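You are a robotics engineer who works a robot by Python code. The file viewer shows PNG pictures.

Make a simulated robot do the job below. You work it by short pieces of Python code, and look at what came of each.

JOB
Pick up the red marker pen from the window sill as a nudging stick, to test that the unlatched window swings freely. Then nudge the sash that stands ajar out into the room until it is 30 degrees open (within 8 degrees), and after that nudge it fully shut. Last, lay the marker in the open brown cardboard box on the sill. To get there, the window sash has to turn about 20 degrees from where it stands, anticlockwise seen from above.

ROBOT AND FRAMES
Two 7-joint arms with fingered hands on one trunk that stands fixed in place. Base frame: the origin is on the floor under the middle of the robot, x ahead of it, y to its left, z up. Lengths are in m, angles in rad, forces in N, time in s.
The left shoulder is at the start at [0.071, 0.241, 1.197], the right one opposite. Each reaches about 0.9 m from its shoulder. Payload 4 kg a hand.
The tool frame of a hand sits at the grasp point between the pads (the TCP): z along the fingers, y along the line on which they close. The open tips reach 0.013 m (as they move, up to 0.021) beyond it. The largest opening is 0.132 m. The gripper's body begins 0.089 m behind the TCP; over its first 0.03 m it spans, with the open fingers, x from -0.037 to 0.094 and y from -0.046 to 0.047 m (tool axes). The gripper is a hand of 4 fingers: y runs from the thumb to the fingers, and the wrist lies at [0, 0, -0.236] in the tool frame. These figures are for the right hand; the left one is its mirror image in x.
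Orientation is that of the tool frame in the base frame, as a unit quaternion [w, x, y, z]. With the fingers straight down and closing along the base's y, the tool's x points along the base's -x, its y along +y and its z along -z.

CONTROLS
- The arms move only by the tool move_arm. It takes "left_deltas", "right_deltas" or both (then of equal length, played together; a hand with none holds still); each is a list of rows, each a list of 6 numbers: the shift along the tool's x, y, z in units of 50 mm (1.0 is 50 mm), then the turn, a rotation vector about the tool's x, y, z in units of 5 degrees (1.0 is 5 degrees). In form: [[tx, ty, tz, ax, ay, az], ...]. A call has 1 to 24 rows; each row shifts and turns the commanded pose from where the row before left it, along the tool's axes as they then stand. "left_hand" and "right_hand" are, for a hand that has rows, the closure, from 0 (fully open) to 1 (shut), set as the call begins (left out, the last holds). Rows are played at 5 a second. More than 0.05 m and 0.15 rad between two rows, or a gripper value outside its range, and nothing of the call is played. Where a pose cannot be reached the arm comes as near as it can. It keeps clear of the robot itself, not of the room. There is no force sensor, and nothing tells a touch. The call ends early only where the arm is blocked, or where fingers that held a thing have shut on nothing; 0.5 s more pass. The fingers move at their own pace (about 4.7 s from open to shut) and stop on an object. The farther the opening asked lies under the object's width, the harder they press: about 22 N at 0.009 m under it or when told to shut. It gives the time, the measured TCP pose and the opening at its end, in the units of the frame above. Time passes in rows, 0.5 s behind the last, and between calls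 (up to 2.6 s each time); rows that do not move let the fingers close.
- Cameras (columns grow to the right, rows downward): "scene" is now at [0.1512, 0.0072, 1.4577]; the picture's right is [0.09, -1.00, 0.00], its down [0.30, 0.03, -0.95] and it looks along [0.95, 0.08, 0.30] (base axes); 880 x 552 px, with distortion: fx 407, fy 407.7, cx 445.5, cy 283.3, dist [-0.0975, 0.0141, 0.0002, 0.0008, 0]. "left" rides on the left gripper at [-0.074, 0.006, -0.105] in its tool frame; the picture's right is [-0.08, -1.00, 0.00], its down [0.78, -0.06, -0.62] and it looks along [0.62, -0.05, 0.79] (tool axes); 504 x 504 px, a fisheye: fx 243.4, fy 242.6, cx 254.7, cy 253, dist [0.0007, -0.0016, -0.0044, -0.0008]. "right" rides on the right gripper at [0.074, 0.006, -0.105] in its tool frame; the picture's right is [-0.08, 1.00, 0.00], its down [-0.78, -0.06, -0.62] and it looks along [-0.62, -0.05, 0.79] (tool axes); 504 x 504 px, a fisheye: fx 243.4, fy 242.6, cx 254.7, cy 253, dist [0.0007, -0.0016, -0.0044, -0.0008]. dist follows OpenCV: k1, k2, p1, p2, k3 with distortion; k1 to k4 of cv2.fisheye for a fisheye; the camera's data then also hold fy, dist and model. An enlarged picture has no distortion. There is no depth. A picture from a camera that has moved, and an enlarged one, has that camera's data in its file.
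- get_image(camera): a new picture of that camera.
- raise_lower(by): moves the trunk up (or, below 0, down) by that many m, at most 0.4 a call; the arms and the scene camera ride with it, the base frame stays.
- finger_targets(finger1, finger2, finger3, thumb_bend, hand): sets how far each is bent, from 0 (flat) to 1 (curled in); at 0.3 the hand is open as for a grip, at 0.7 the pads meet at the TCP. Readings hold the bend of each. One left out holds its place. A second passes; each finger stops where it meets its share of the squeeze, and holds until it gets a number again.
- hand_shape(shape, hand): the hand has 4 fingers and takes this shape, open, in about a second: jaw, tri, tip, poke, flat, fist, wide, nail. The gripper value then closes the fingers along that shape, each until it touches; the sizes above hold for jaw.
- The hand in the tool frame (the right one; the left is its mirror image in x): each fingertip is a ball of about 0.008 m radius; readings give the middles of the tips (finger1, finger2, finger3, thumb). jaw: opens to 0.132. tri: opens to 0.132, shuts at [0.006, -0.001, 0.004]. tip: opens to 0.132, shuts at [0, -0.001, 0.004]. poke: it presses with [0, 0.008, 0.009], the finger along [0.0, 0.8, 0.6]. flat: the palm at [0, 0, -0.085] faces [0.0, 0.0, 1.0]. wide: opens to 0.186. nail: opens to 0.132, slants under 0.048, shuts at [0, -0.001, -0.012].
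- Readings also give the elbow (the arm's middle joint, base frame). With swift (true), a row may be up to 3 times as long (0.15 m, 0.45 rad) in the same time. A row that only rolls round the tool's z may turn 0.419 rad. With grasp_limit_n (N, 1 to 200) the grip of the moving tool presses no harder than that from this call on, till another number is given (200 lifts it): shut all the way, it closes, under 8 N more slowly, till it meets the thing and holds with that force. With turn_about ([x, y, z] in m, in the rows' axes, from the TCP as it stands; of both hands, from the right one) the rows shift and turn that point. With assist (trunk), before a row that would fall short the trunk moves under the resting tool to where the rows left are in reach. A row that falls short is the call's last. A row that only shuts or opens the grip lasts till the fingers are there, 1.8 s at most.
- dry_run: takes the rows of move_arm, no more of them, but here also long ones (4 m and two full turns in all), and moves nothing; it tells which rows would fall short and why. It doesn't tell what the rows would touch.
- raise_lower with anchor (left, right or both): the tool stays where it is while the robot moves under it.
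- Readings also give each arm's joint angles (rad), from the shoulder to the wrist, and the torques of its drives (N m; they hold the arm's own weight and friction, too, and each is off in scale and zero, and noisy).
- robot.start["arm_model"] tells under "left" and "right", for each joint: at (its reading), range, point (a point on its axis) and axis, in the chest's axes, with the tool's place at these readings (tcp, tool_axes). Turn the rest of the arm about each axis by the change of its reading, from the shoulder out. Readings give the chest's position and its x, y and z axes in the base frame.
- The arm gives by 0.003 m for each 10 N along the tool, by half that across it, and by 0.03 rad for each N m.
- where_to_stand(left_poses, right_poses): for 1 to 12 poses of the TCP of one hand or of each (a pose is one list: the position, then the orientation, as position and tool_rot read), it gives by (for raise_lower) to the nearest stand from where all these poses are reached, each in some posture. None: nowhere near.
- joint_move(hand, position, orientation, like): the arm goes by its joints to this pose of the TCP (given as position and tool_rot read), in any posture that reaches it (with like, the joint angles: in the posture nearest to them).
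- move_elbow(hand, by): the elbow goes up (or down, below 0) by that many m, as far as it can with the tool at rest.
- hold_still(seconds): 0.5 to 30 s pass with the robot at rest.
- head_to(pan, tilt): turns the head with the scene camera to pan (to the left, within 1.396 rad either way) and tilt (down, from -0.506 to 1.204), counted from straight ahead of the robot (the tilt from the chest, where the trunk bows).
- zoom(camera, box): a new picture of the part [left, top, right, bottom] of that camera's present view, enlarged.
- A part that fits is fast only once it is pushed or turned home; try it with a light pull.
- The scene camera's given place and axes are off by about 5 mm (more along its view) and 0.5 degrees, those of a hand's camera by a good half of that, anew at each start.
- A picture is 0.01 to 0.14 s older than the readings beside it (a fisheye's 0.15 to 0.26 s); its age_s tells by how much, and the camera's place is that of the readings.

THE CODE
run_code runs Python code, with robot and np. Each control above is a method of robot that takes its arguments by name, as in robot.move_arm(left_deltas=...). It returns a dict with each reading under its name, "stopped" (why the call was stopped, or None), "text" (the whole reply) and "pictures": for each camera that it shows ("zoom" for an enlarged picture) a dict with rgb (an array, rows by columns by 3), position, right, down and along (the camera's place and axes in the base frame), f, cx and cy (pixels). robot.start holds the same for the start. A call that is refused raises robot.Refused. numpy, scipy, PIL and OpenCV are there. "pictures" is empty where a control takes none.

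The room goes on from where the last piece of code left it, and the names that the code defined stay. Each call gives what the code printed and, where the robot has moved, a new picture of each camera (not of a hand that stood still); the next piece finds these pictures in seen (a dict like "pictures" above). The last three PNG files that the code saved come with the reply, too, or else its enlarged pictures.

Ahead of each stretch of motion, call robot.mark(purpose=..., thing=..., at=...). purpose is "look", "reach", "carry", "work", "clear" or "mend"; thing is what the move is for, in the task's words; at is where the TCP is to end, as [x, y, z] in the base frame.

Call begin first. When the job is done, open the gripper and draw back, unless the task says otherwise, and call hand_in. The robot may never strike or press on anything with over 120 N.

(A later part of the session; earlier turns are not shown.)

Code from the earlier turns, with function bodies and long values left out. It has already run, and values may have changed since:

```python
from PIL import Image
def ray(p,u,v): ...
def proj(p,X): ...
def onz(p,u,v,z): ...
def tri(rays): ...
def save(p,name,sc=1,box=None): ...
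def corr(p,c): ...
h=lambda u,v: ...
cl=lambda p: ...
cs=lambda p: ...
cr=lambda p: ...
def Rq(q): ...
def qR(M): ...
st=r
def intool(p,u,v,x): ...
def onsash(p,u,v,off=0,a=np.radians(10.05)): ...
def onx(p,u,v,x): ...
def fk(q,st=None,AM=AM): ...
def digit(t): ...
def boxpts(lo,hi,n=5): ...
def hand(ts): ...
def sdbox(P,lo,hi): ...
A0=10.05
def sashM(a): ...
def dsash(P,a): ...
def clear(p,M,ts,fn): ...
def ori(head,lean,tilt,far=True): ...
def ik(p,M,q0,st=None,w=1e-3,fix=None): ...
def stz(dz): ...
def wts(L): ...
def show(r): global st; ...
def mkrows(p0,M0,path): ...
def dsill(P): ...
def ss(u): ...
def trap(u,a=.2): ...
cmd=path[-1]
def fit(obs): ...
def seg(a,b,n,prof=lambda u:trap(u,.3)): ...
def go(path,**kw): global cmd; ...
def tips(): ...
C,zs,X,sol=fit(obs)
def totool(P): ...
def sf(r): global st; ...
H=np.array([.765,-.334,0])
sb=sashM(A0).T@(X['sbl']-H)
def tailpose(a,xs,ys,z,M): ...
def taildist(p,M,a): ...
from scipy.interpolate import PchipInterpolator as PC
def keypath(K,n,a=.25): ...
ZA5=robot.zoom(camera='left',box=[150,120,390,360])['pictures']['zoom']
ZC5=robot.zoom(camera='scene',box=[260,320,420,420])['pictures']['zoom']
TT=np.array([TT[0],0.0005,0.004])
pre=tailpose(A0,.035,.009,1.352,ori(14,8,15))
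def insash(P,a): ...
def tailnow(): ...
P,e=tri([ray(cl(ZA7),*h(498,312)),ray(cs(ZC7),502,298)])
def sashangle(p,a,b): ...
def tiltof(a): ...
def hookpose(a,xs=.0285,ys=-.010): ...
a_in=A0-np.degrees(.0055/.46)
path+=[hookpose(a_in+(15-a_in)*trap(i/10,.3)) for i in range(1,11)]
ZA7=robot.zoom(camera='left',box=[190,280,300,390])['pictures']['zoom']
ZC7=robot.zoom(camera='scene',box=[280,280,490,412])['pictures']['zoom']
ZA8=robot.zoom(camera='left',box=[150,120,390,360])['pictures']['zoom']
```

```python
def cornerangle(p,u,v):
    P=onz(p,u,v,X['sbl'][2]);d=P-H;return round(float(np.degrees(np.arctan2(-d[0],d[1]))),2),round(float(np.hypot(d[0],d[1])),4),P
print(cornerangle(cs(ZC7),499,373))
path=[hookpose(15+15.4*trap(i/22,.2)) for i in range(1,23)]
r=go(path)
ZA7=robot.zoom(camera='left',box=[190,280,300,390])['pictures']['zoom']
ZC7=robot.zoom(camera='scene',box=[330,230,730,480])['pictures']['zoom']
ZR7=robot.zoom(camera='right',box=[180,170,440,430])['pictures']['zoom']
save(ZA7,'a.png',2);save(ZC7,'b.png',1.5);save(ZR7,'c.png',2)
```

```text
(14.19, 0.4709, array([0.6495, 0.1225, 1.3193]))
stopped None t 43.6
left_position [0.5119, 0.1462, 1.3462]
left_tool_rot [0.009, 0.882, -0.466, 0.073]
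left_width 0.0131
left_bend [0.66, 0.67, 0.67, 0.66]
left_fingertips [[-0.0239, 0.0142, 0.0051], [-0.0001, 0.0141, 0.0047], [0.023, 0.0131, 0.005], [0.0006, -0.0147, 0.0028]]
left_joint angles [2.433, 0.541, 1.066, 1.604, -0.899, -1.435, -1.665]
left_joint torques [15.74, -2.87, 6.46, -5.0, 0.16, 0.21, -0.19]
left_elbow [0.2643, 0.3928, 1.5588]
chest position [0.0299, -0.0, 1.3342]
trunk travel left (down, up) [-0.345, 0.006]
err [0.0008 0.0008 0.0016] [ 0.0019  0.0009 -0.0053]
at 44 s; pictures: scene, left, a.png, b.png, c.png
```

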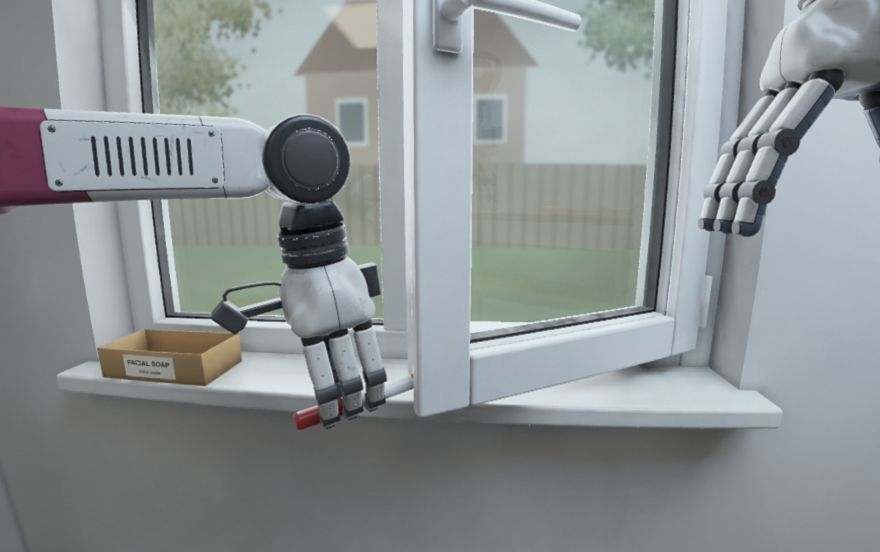

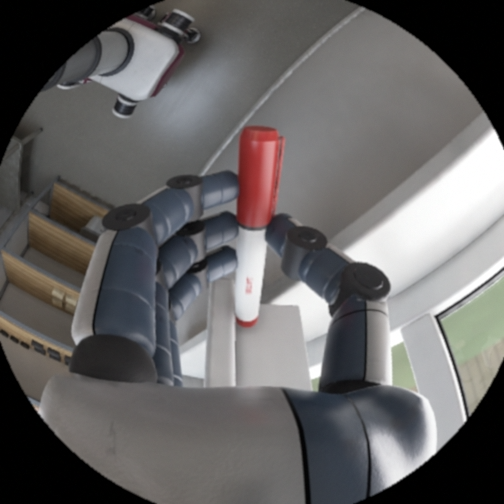

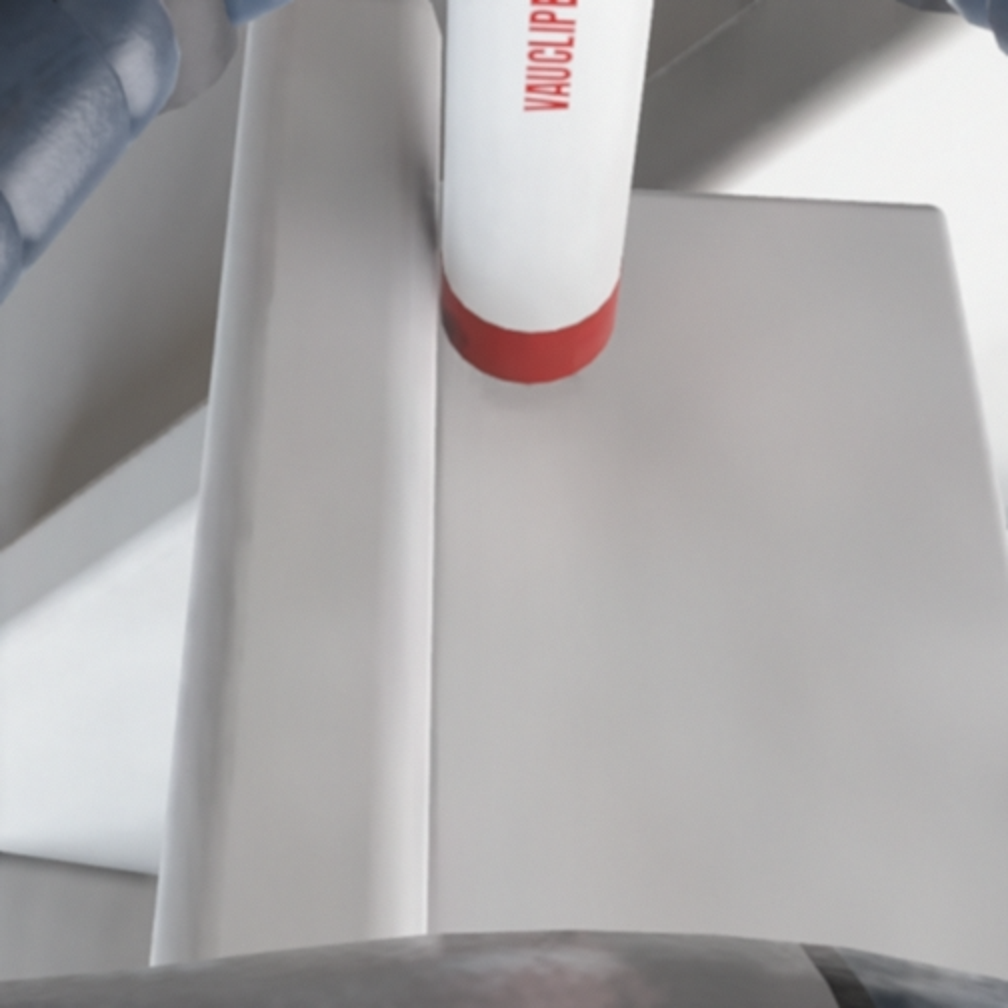

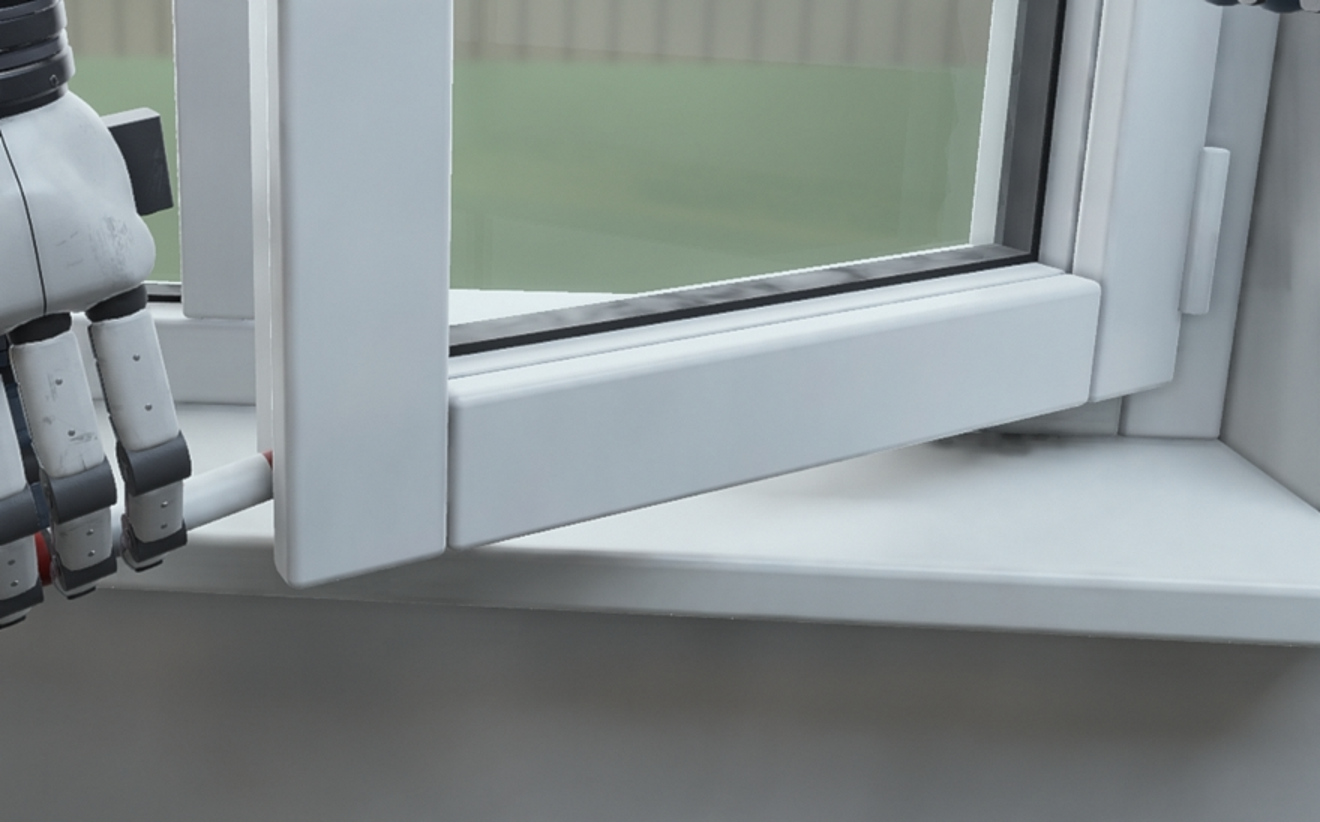

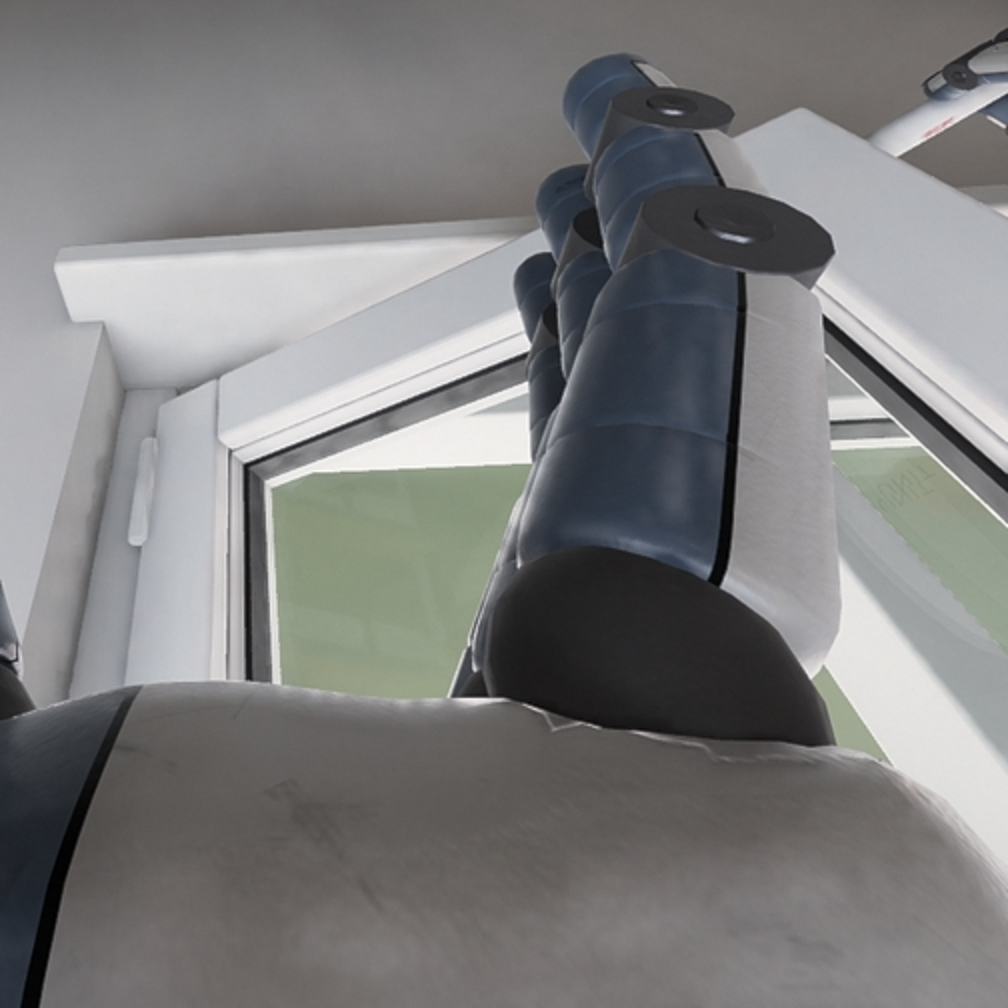

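```python
print(cornerangle(cs(ZC7),291/1.5,589/1.5),cornerangle(cr(ZR7),*h(803,106)))
print(sashangle(cs(ZC7),(310/1.5,585/1.5),(1165/1.5,384/1.5)),sashangle(cr(ZR7),h(803,106),h(160,404)))
A1=cornerangle(cs(ZC7),291/1.5,589/1.5)[0]
t0=insash(cmd[0]+cmd[1]@TT,A1);print(t0)
Kk=np.array([[0,t0[0],t0[1],34.4,8,3],[.12,.030,-.003,35,8,3],[.27,.026,.014,38,9,4],[.5,-.004,.017,50,10,6],[.72,-.021,-.004,62,11,8],[.88,-.019,-.022,67,12,9],[1,-.012,-.026,68,12,9]])
f=PC(Kk[:,0],Kk[:,1:]);path=[]
for i in range(1,17):
    v=f(trap(i/16,.15));path.append(tailpose(A1,v[0],v[1],1.352,ori(*v[2:])))
q=np.array(st['left_joint angles'])
for p,M in path:
    q,e=ik(p,M,q,st);print(p,taildist(p,M,A1),min(clear(p,M,[.9]*4,lambda P:dsash(P,A1)).values()),q,round(e,4))
def pushpose(a): 
    k=a/A1;return tailpose(a,-.007,-.026,1.352,ori(50+18*k,14-2*k,14-5*k))
for a in(A1,25,20,15,10,5,0,-.5):
    p,M=pushpose(a);q,e=ik(p,M,q,st);print(a,p,taildist(p,M,a),min(clear(p,M,[.9]*4,lambda P:dsash(P,a)).values()),min(clear(p,M,[.9]*4,lambda P:.789-P[:,0]).values()),q,round(e,4))
print(robot.dry_run(left_deltas=mkrows(*cmd,path+[pushpose(a) for a in(25,20,15,10,5,0,-1)]))['text'])
```

```text
(29.41, 0.47, array([0.5342, 0.0754, 1.3193])) (29.56, 0.4697, array([0.5333, 0.0746, 1.3193]))
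(np.float64(29.916792828495407), array([0.5374, 0.0693, 1.3193]), array([ 0.7657, -0.3276,  1.3193])) (np.float64(29.786258027415762), array([0.5333, 0.0746, 1.3193]), array([ 0.7651, -0.3304,  1.3193]))
[ 0.0205 -0.0096  1.352 ]
[0.5125 0.1468 1.3446] -0.0062 0.0217 [ 2.4304  0.5395  1.064   1.6024 -0.9026 -1.4295 -1.662 ] 0.0
[0.5154 0.1509 1.3446] -0.0017 0.0235 [ 2.4277  0.5438  1.0608  1.5936 -0.9056 -1.433  -1.6708] 0.0
[0.5148 0.1561 1.3445] 0.0013 0.0277 [ 2.4325  0.5555  1.0559  1.6006 -0.9086 -1.4345 -1.6671] 0.0
[0.5071 0.1629 1.3439] 0.0066 0.0378 [ 2.4552  0.5859  1.0468  1.6489 -0.9189 -1.4214 -1.6319] 0.0
[0.4993 0.1651 1.3431] 0.0124 0.0444 [ 2.4801  0.6051  1.0373  1.6978 -0.9294 -1.403  -1.5756] 0.0
[0.4881 0.1595 1.3426] 0.0135 0.0466 [ 2.5111  0.6033  1.0285  1.7506 -0.932  -1.3817 -1.4799] 0.0
[0.4731 0.1504 1.3422] 0.014 0.0497 [ 2.5503  0.5903  1.0194  1.8106 -0.9289 -1.3584 -1.354 ] 0.0
[0.4603 0.1413 1.3417] 0.0159 0.0533 [ 2.5855  0.5687  1.0114  1.857  -0.9233 -1.3384 -1.2341] 0.0
[0.4519 0.1294 1.3413] 0.0156 0.0535 [ 2.6113  0.5304  1.006   1.8812 -0.9147 -1.3201 -1.1215] 0.0
[0.4469 0.1137 1.3408] 0.0137 0.0505 [ 2.6286  0.474   1.0037  1.8841 -0.9012 -1.3036 -1.0126] 0.0
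[0.4464 0.1002 1.3403] 0.0138 0.0474 [ 2.6365  0.4211  1.0012  1.8714 -0.8905 -1.2927 -0.9306] 0.0
[0.4497 0.0888 1.3395] 0.0135 0.0437 [ 2.6376  0.3736  0.9972  1.8502 -0.8862 -1.283  -0.8692] 0.0
[0.4536 0.0798 1.3389] 0.0125 0.0409 [ 2.6349  0.3365  0.9943  1.8275 -0.8828 -1.2777 -0.8286] 0.0
[0.4573 0.077  1.3389] 0.0097 0.0377 [ 2.6291  0.3224  0.9917  1.8094 -0.8803 -1.2796 -0.8197] 0.0
[0.4605 0.0772 1.3389] 0.0065 0.0344 [ 2.6243  0.3187  0.9888  1.7985 -0.8813 -1.2814 -0.8215] 0.0
[0.4616 0.0777 1.3389] 0.0053 0.0332 [ 2.6228  0.3189  0.9877  1.7958 -0.8822 -1.2819 -0.8236] 0.0
29.41 [0.4659 0.0801 1.3389] 0.0003 0.0284 0.2822 [ 2.6168  0.3214  0.9832  1.7857 -0.8866 -1.2839 -0.8341] 0.0
25 [0.4977 0.0996 1.3384] 0.0005 0.0303 0.252 [ 2.5735  0.3469  0.9582  1.7211 -0.9323 -1.2908 -0.9462] 0.0
20 [0.5352 0.1188 1.338 ] 0.0007 0.0325 0.2164 [ 2.5176  0.3609  0.9386  1.6251 -0.9746 -1.2969 -1.0786] 0.0
15 [0.5742 0.1347 1.3375] 0.0009 0.0347 0.1796 [ 2.454   0.3582  0.929   1.5043 -1.006  -1.3023 -1.2166] 0.0
10 [0.6142 0.1472 1.337 ] 0.001 0.0369 0.1418 [ 2.382   0.3376  0.9288  1.3561 -1.0261 -1.3095 -1.3612] 0.0
5 [0.6551 0.1562 1.3365] 0.0012 0.0391 0.1034 [ 2.3004  0.2966  0.9374  1.1736 -1.0353 -1.3223 -1.5156] 0.0
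0 [0.6965 0.1617 1.336 ] 0.0013 0.0412 0.0647 [ 2.2052  0.2278  0.9539  0.9382 -1.0337 -1.3479 -1.6881] 0.0
-0.5 [0.7006 0.1621 1.336 ] 0.0014 0.0415 0.0608 [ 2.1945  0.2187  0.9561  0.91   -1.0331 -1.3518 -1.7071] 0.0
every row is in reach
left fingertips at the last pose, as now bent (base frame): [[0.681, 0.168, 1.324], [0.698, 0.153, 1.329], [0.715, 0.14, 1.335], [0.714, 0.176, 1.338]]
at 44 s; pictures: scene
```

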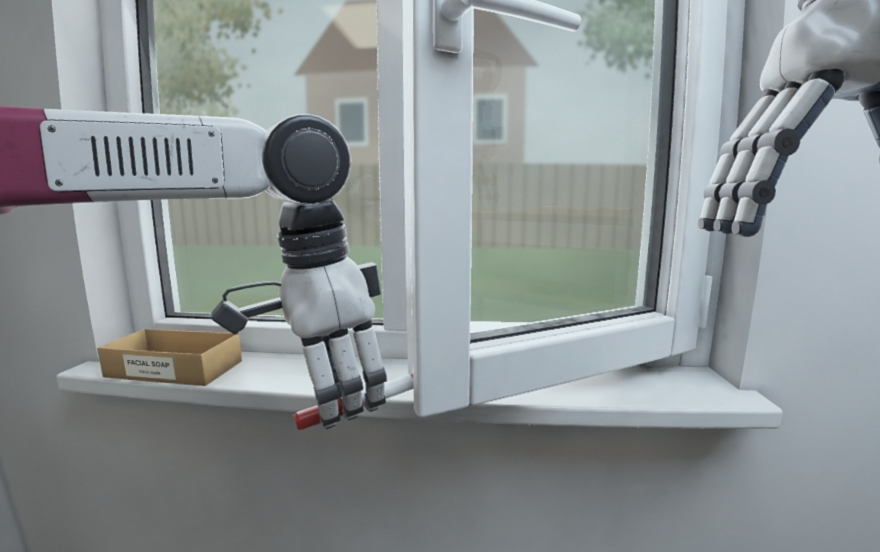

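```python
Kk=np.array([[0,t0[0],t0[1],34.4,8,3],[.13,.031,-.004,35,8,3],[.28,.027,.014,38,8,4],[.5,-.004,.017,50,8.5,5],[.72,-.021,-.004,62,9,6],[.88,-.019,-.022,67,9,6],[1,-.014,-.026,68,9,6]])
f=PC(Kk[:,0],Kk[:,1:]);path=[]
for i in range(1,18):
    v=f(trap(i/17,.15));path.append(tailpose(A1,v[0],v[1],1.352,ori(*v[2:])))
print([taildist(p,M,A1) for p,M in path],[min(clear(p,M,[.9]*4,lambda P:dsash(P,A1)).values()) for p,M in path])
robot.mark(purpose='reach',thing='window sash',at=[float(v) for v in path[-1][0]])
r=go(path)
ZA8=robot.zoom(camera='left',box=[150,120,390,360])['pictures']['zoom']
ZC7=robot.zoom(camera='scene',box=[330,230,730,480])['pictures']['zoom']
ZR7=robot.zoom(camera='right',box=[180,170,440,430])['pictures']['zoom']
save(ZA8,'a.png',2);save(ZC7,'b.png',1.5);save(ZR7,'c.png',2)
```

```text
[-0.0063, -0.0021, 0.0019, 0.0028, 0.0111, 0.0132, 0.0139, 0.015, 0.0165, 0.015, 0.0137, 0.0138, 0.0133, 0.0122, 0.01, 0.008, 0.0073] [0.0214, 0.0223, 0.025, 0.0323, 0.0413, 0.0434, 0.0459, 0.0495, 0.0517, 0.05, 0.0462, 0.0421, 0.0371, 0.0338, 0.0312, 0.0291, 0.0283]
stopped None t 47.2
left_position [0.4594, 0.0787, 1.3447]
left_tool_rot [-0.037, 0.978, -0.188, 0.085]
left_width 0.0132
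left_bend [0.67, 0.67, 0.67, 0.66]
left_fingertips [[-0.0239, 0.0142, 0.0051], [-0.0001, 0.0141, 0.0047], [0.0232, 0.0138, 0.0059], [0.0006, -0.0147, 0.0028]]
left_joint angles [2.604, 0.332, 0.995, 1.744, -0.815, -1.326, -0.892]
left_joint torques [14.32, 0.82, 4.27, -6.33, -0.33, 0.07, -0.14]
left_elbow [0.2324, 0.3301, 1.6095]
chest position [0.0295, 0.0013, 1.3342]
trunk travel left (down, up) [-0.345, 0.006]
err [0.     0.0016 0.0016] [ 0.0025  0.0035 -0.0038]
at 47 s; pictures: scene, left, a.png, b.png, c.png
```

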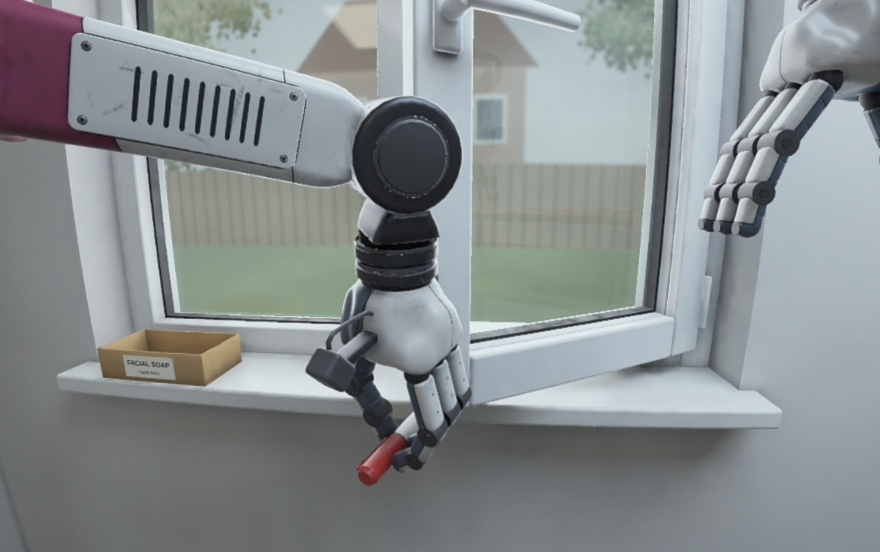

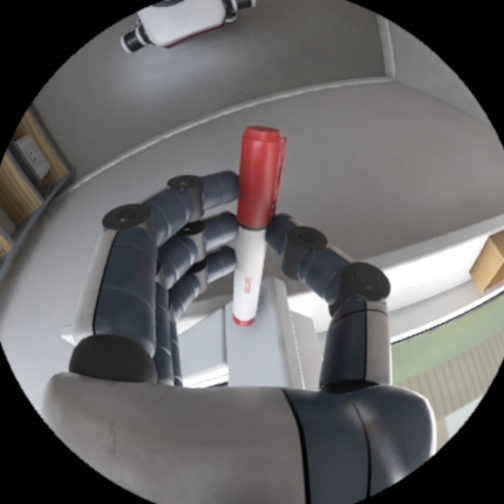

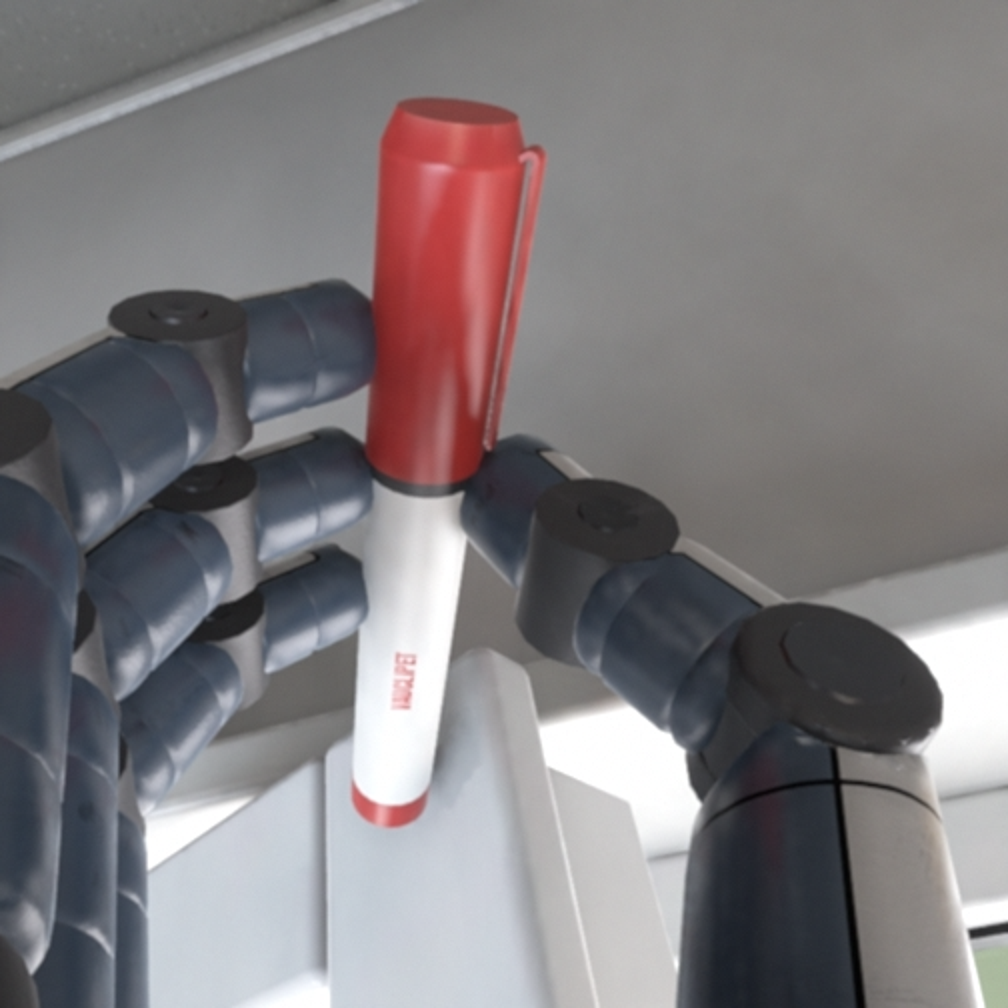

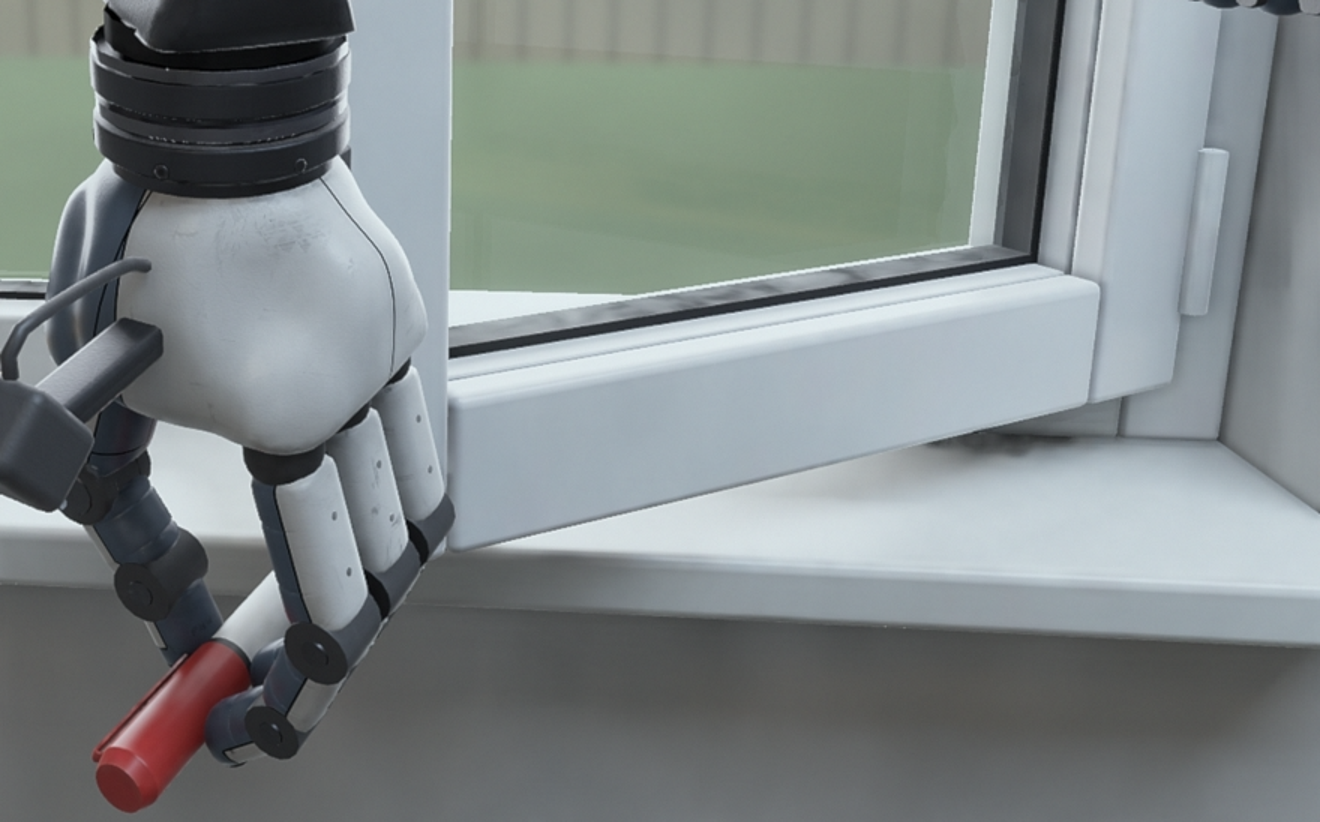

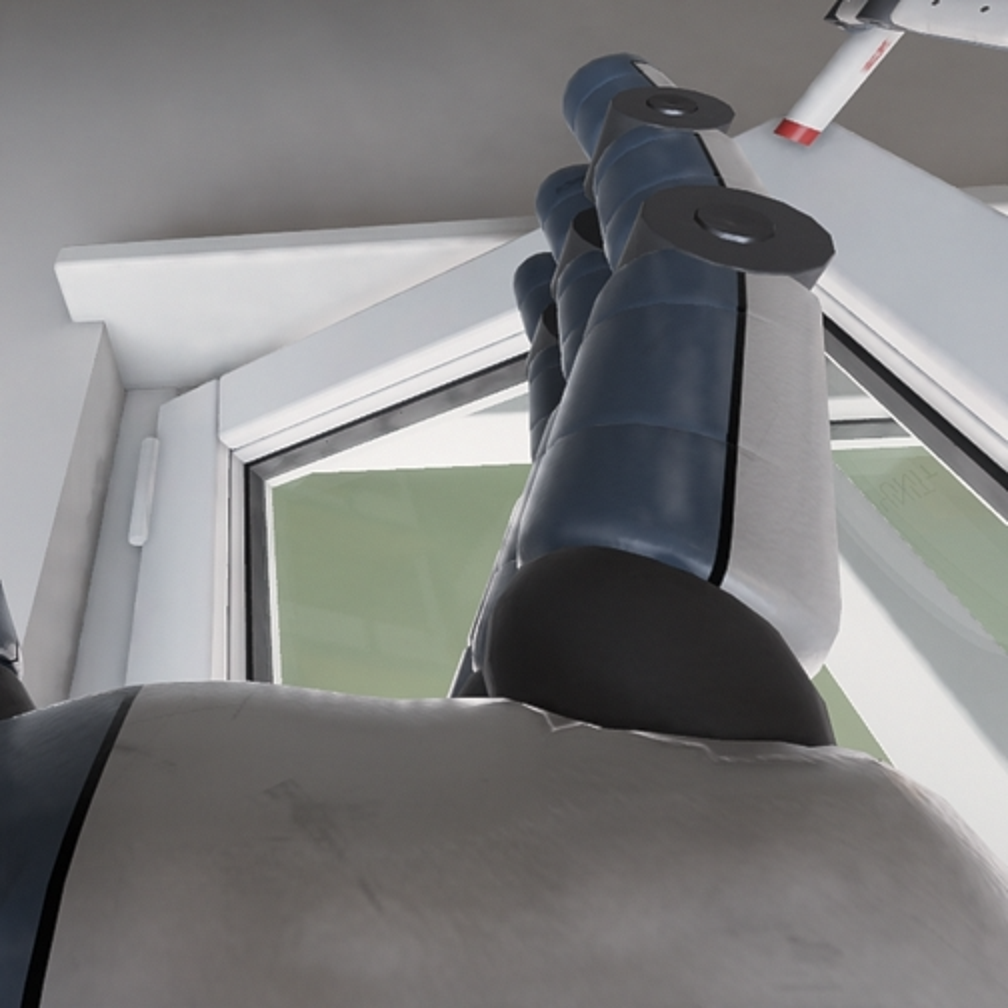

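```python
a_s=A1+np.degrees(.007/.444)
def pushpose(a): 
    k=a/a_s;return tailpose(a,-.007,-.026,1.352,ori(54+14*k,11-2*k,15-9*k))
path=[pushpose(a_s+(0.3-a_s)*trap(i/24,.25)) for i in range(1,25)]
q=np.array(st['left_joint angles'])
for a in(20,10,0,-1):
    p,M=pushpose(a);q,e=ik(p,M,q,st);print(a,p,min(clear(p,M,[.9]*4,lambda P:dsash(P,a)).values()),q,round(e,4))
robot.mark(purpose='work',thing='window sash',at=[float(v) for v in pushpose(-.5)[0]])
r=go(path)
ZA8=robot.zoom(camera='left',box=[150,120,390,360])['pictures']['zoom']
ZC7=robot.zoom(camera='scene',box=[330,230,730,480])['pictures']['zoom']
ZR7=robot.zoom(camera='right',box=[190,220,470,400])['pictures']['zoom']
save(ZA8,'a.png',2);save(ZC7,'b.png',1.5);save(ZR7,'c.png',2)
```

```text
20 [0.5341 0.1179 1.3422] 0.0277 [ 2.5019  0.3343  0.9392  1.5549 -0.9152 -1.3537 -1.1184] 0.0
10 [0.6118 0.1445 1.3412] 0.0342 [ 2.3759  0.2828  0.9148  1.2807 -0.9795 -1.3772 -1.3614] 0.0
0 [0.6924 0.1577 1.3403] 0.0401 [ 2.2044  0.1519  0.9141  0.8561 -1.01   -1.42   -1.6476] 0.0
-1 [0.7006 0.1582 1.3402] 0.0407 [ 2.182   0.1311  0.9154  0.7959 -1.0115 -1.4286 -1.6828] 0.0
stopped None t 52.4
left_position [0.69, 0.1581, 1.3424]
left_tool_rot [-0.096, 0.943, -0.291, 0.127]
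left_width 0.0132
left_bend [0.67, 0.67, 0.67, 0.66]
left_fingertips [[-0.0236, 0.013, 0.0046], [-0.0001, 0.0141, 0.0047], [0.0232, 0.0138, 0.0059], [0.0006, -0.0147, 0.0028]]
left_joint angles [2.217, 0.161, 0.908, 0.876, -1.005, -1.422, -1.639]
left_joint torques [21.33, 0.23, 2.96, -5.61, -0.42, 0.16, -0.09]
left_elbow [0.3348, 0.275, 1.5232]
chest position [0.0307, -0.0002, 1.3332]
trunk travel left (down, up) [-0.345, 0.006]
err [0.     0.0006 0.0021] [0.0058 0.0042 0.0032]
at 52 s; pictures: scene, left, a.png, b.png, c.png
```

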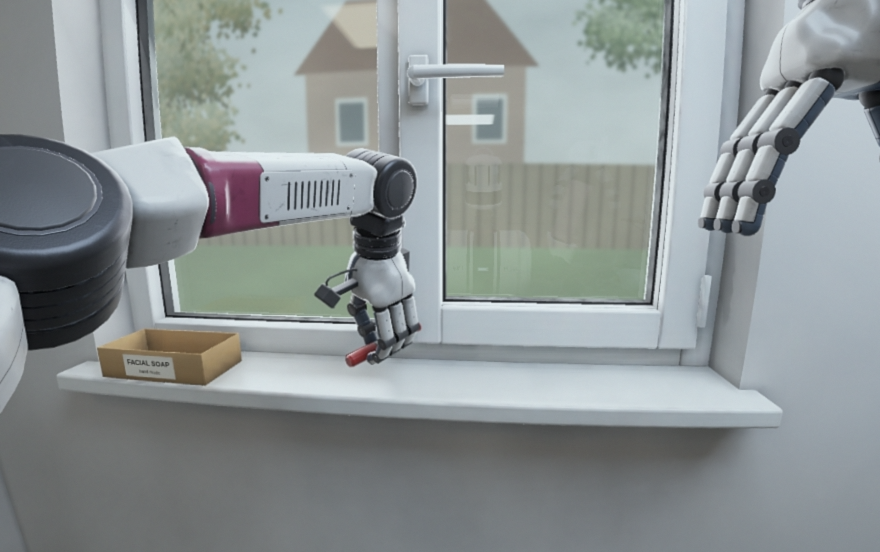

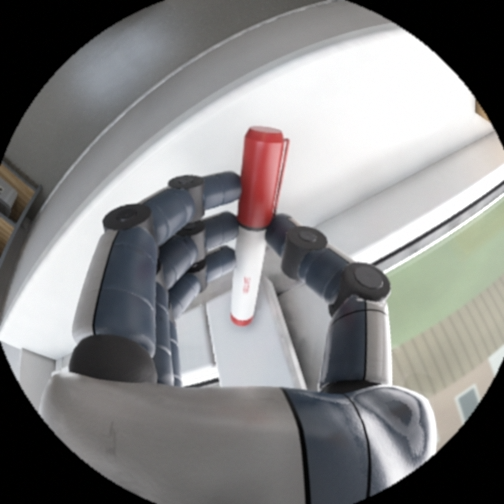

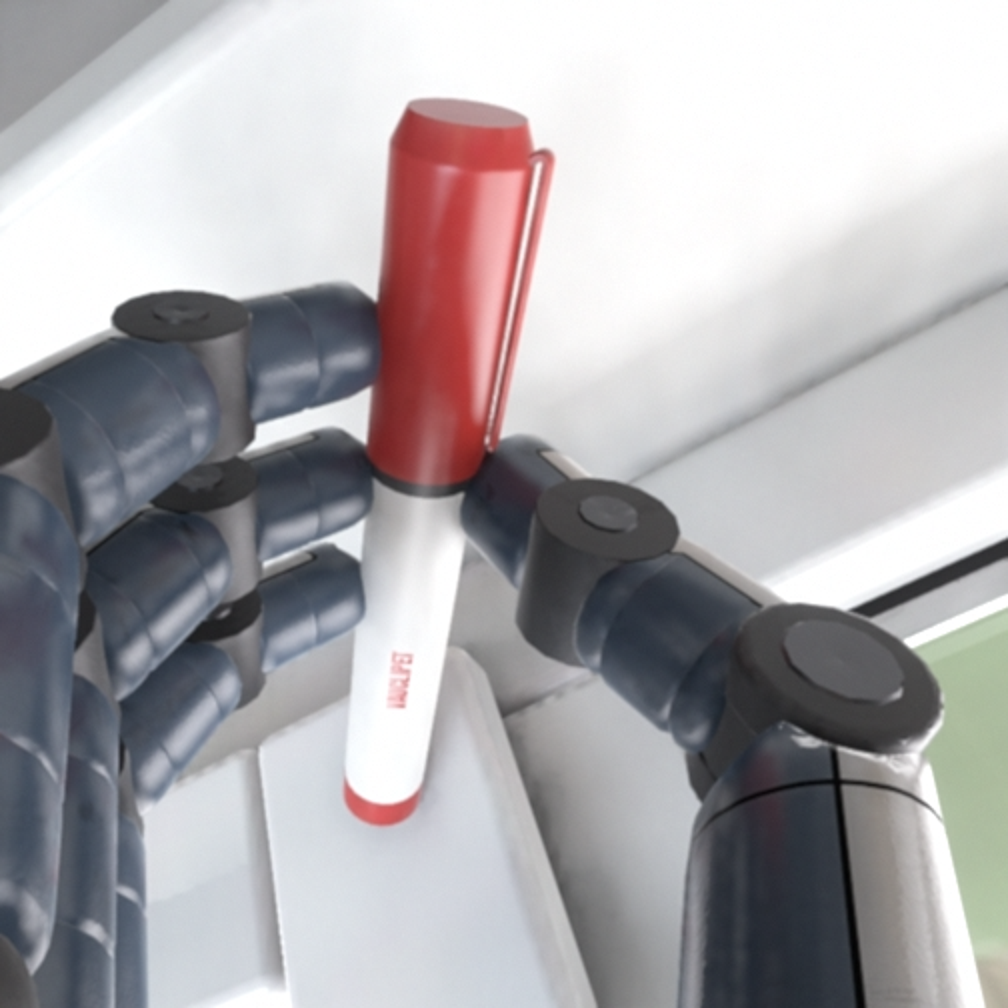

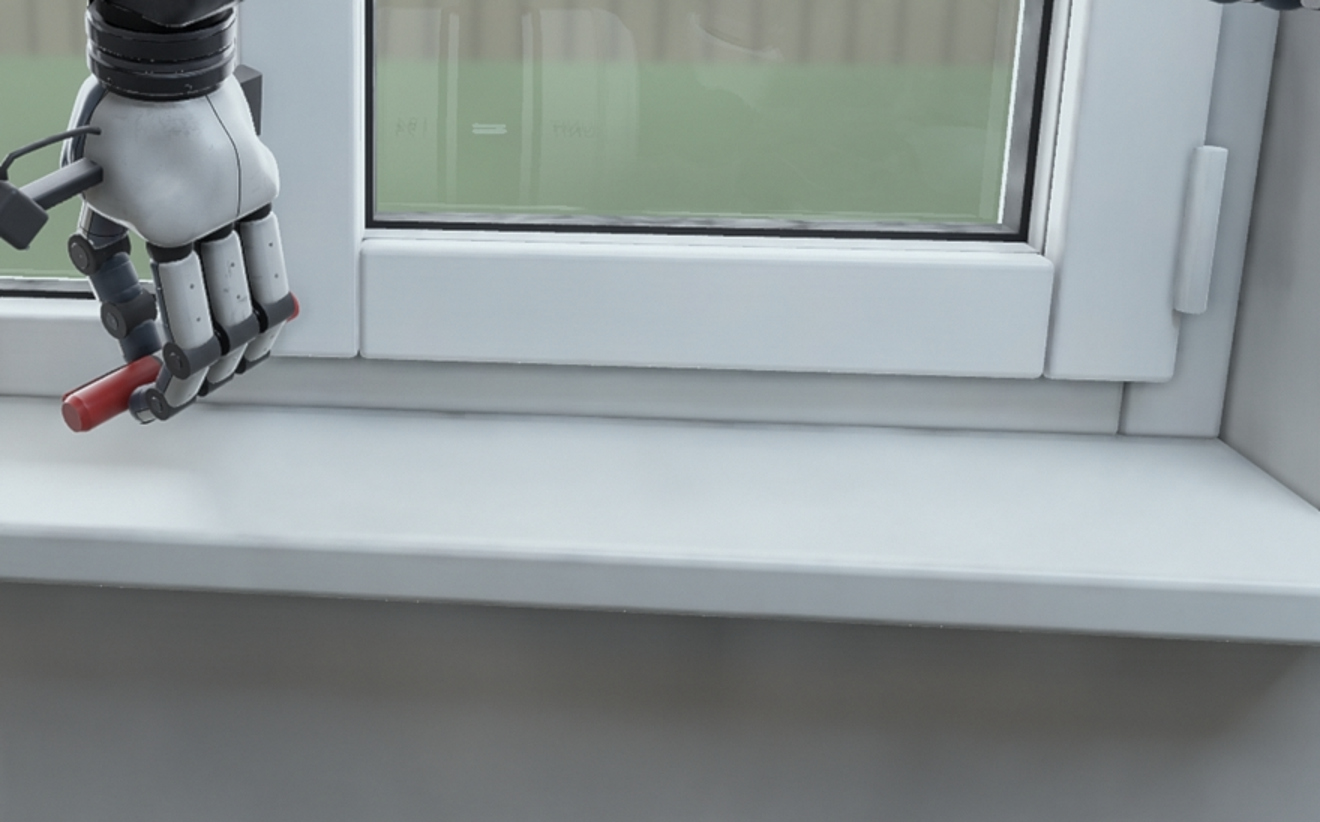

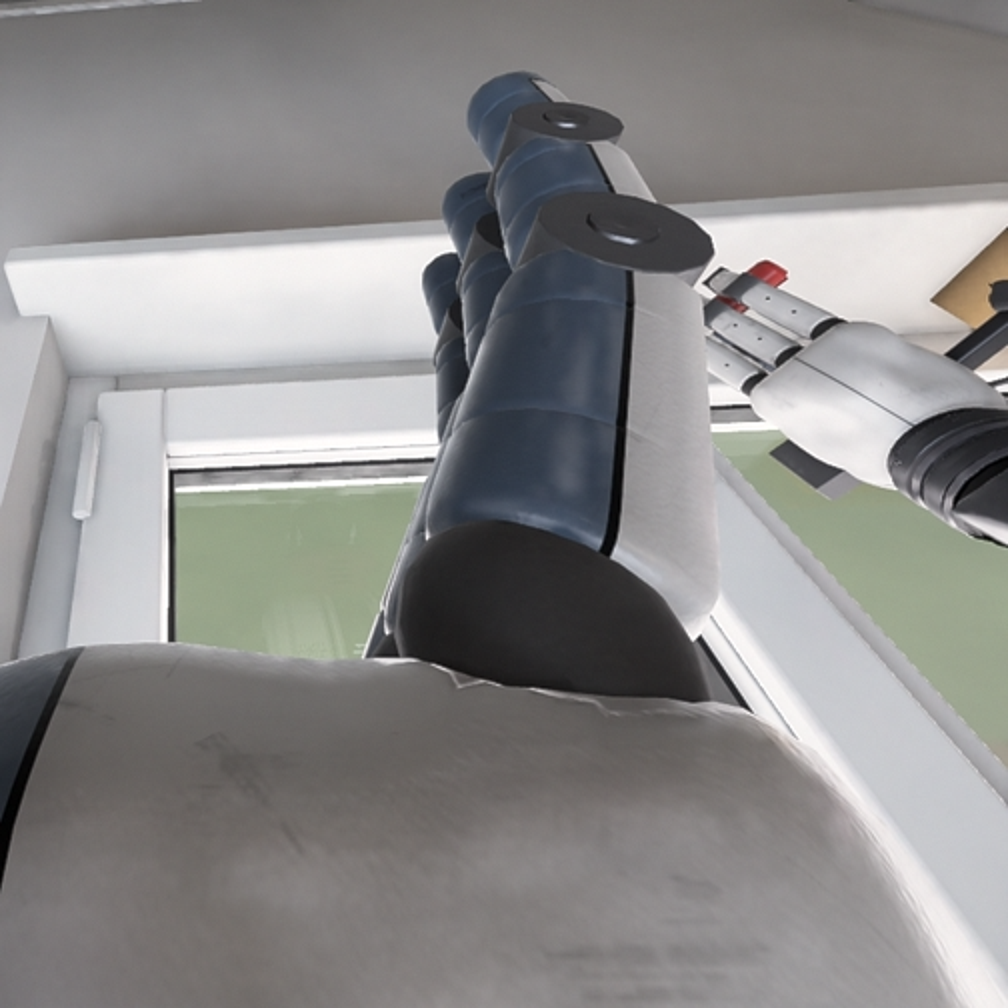

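```python
print(sashangle(cs(ZC7),(380/1.5,359/1.5),(1160/1.5,382/1.5)))
A=onz(cs(ZC7),380/1.5,409/1.5,zs);B=onz(cs(ZC7),1160/1.5,436/1.5,zs);print(A,B)
print(cornerangle(cl(ZA8),*h(455,642)),tailnow())
G0=robot.zoom(camera='scene',box=[420,270,566,362])['pictures']['zoom']
GH0=robot.zoom(camera='scene',box=[380,30,526,122])['pictures']['zoom']
L0z=robot.zoom(camera='left',box=[215,270,335,390])['pictures']['zoom']
r=go([pushpose(.3-.8*trap(i/4,.3)) for i in range(1,5)])
G1=robot.zoom(camera='scene',box=[420,270,566,362])['pictures']['zoom']
GH1=robot.zoom(camera='scene',box=[380,30,526,122])['pictures']['zoom']
L1z=robot.zoom(camera='left',box=[215,270,335,390])['pictures']['zoom']
Image.fromarray(np.vstack([G0['rgb'],G1['rgb']])).save('a.png')
Image.fromarray(np.hstack([L0z['rgb'],L1z['rgb']])).resize((1512,756)).save('b.png')
print(tailnow())
```

```text
(np.float64(0.37445486590009536), array([0.764 , 0.0638, 1.3193]), array([ 0.7666, -0.3259,  1.3193]))
[0.7902 0.066  1.2808] [ 0.7909 -0.3426  1.2808]
(0.48, 0.4697, array([0.761 , 0.1357, 1.3193])) [0.7564 0.111  1.3536]
stopped None t 53.5
left_position [0.6931, 0.1596, 1.3422]
left_tool_rot [-0.094, 0.941, -0.298, 0.129]
left_width 0.0132
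left_bend [0.67, 0.67, 0.66, 0.66]
left_fingertips [[-0.0236, 0.013, 0.0046], [-0.0001, 0.0141, 0.0047], [0.0232, 0.0138, 0.0059], [0.0006, -0.0147, 0.0028]]
left_joint angles [2.201, 0.15, 0.911, 0.836, -1.002, -1.428, -1.674]
left_joint torques [22.03, 1.53, 3.38, -6.59, -0.85, 1.12, 0.01]
left_elbow [0.3395, 0.2687, 1.519]
chest position [0.0308, -0.0006, 1.3323]
trunk travel left (down, up) [-0.345, 0.006]
err [-0.0034  0.0017  0.002 ] [ 0.0004  0.0055 -0.0064]
[0.7588 0.1116 1.3536]
at 54 s; pictures: scene, left, a.png, b.png
```

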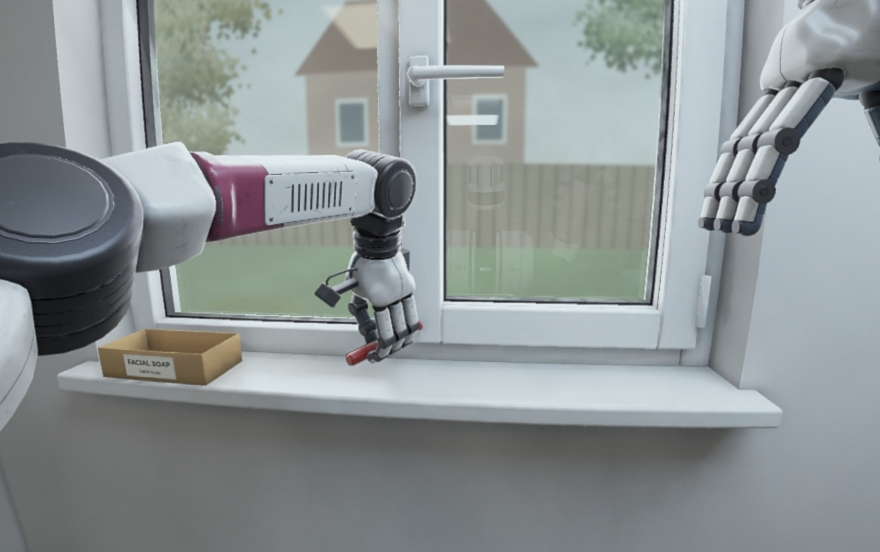

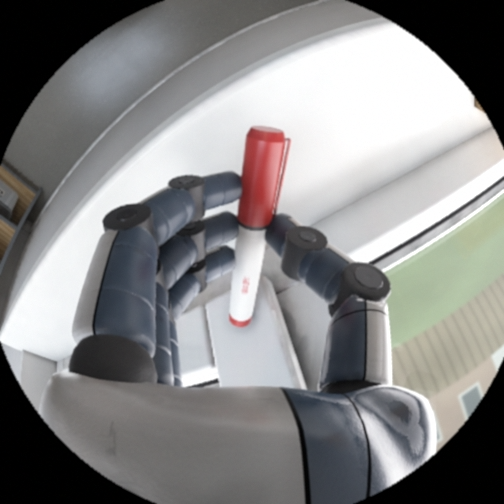

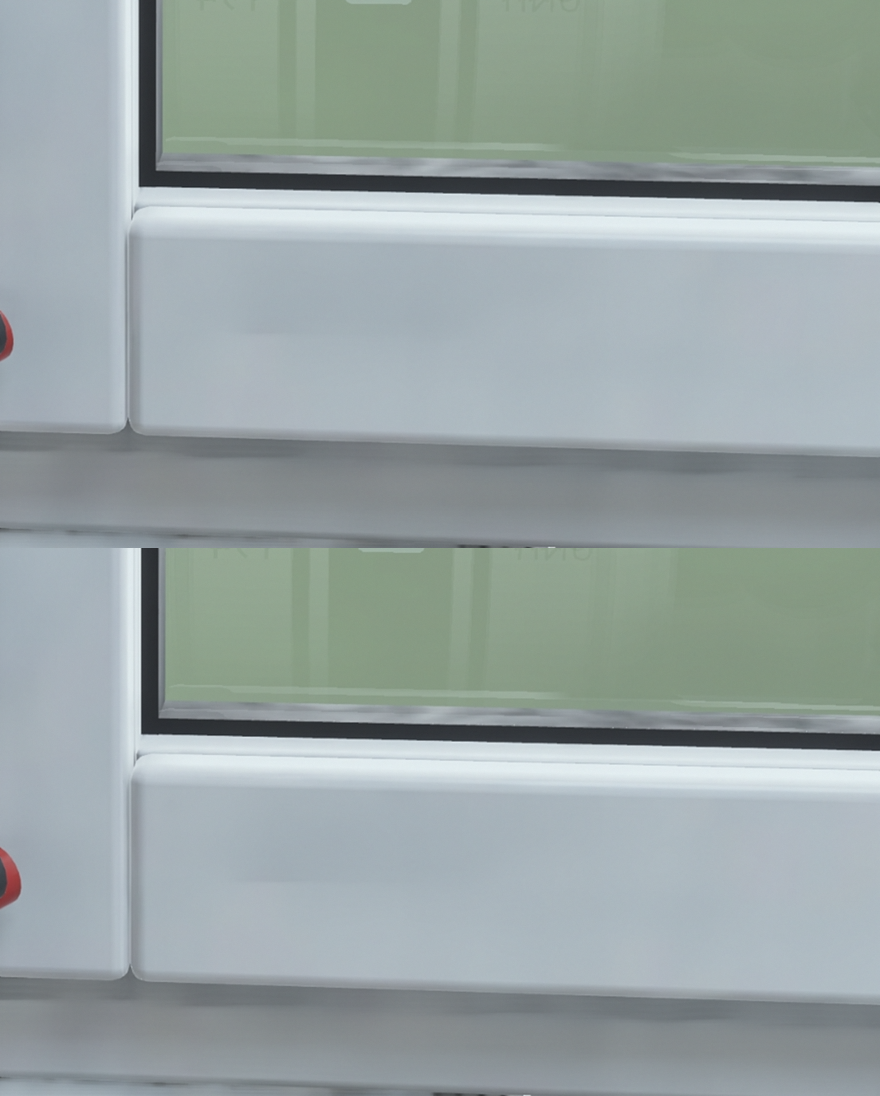

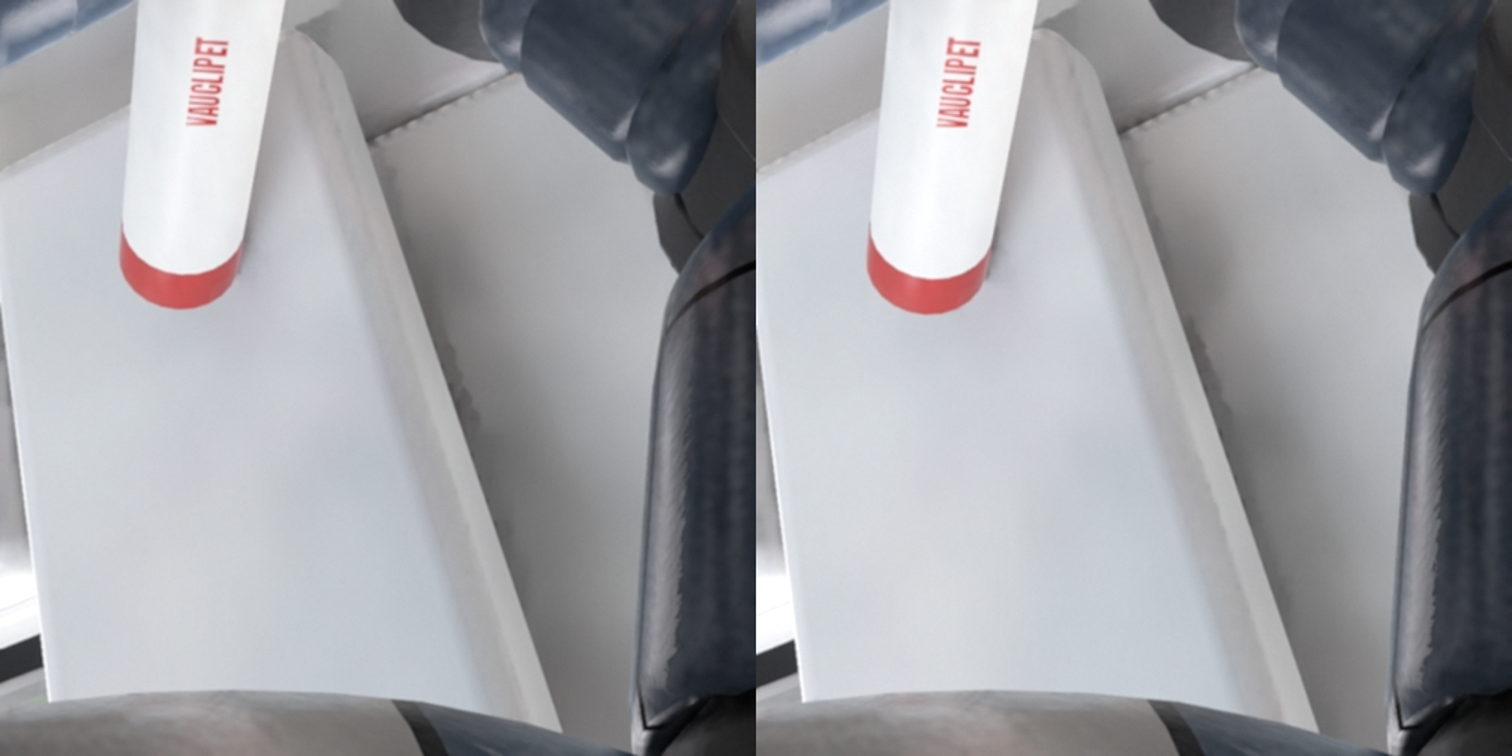

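```python
Zb3=robot.zoom(camera='scene',box=[85,305,255,411])['pictures']['zoom']
save(Zb3,'a.png',1.5)
for n in('bfrb','bfrt','bbrb','bbrt'):print(n,X[n],proj(cs(Zb3),X[n])*1.5)
```

```text
bfrb [0.6474 0.4169 1.281 ] [[954.9093 577.9896]]
bfrt [0.6476 0.4166 1.33  ] [[928.6644 365.817 ]]
bbrb [0.7439 0.4151 1.2811] [[1224.7439  404.9383]]
bbrt [0.744 0.415 1.33 ] [[1205.2029  220.3239]]
at 54 s; pictures: a.png
```

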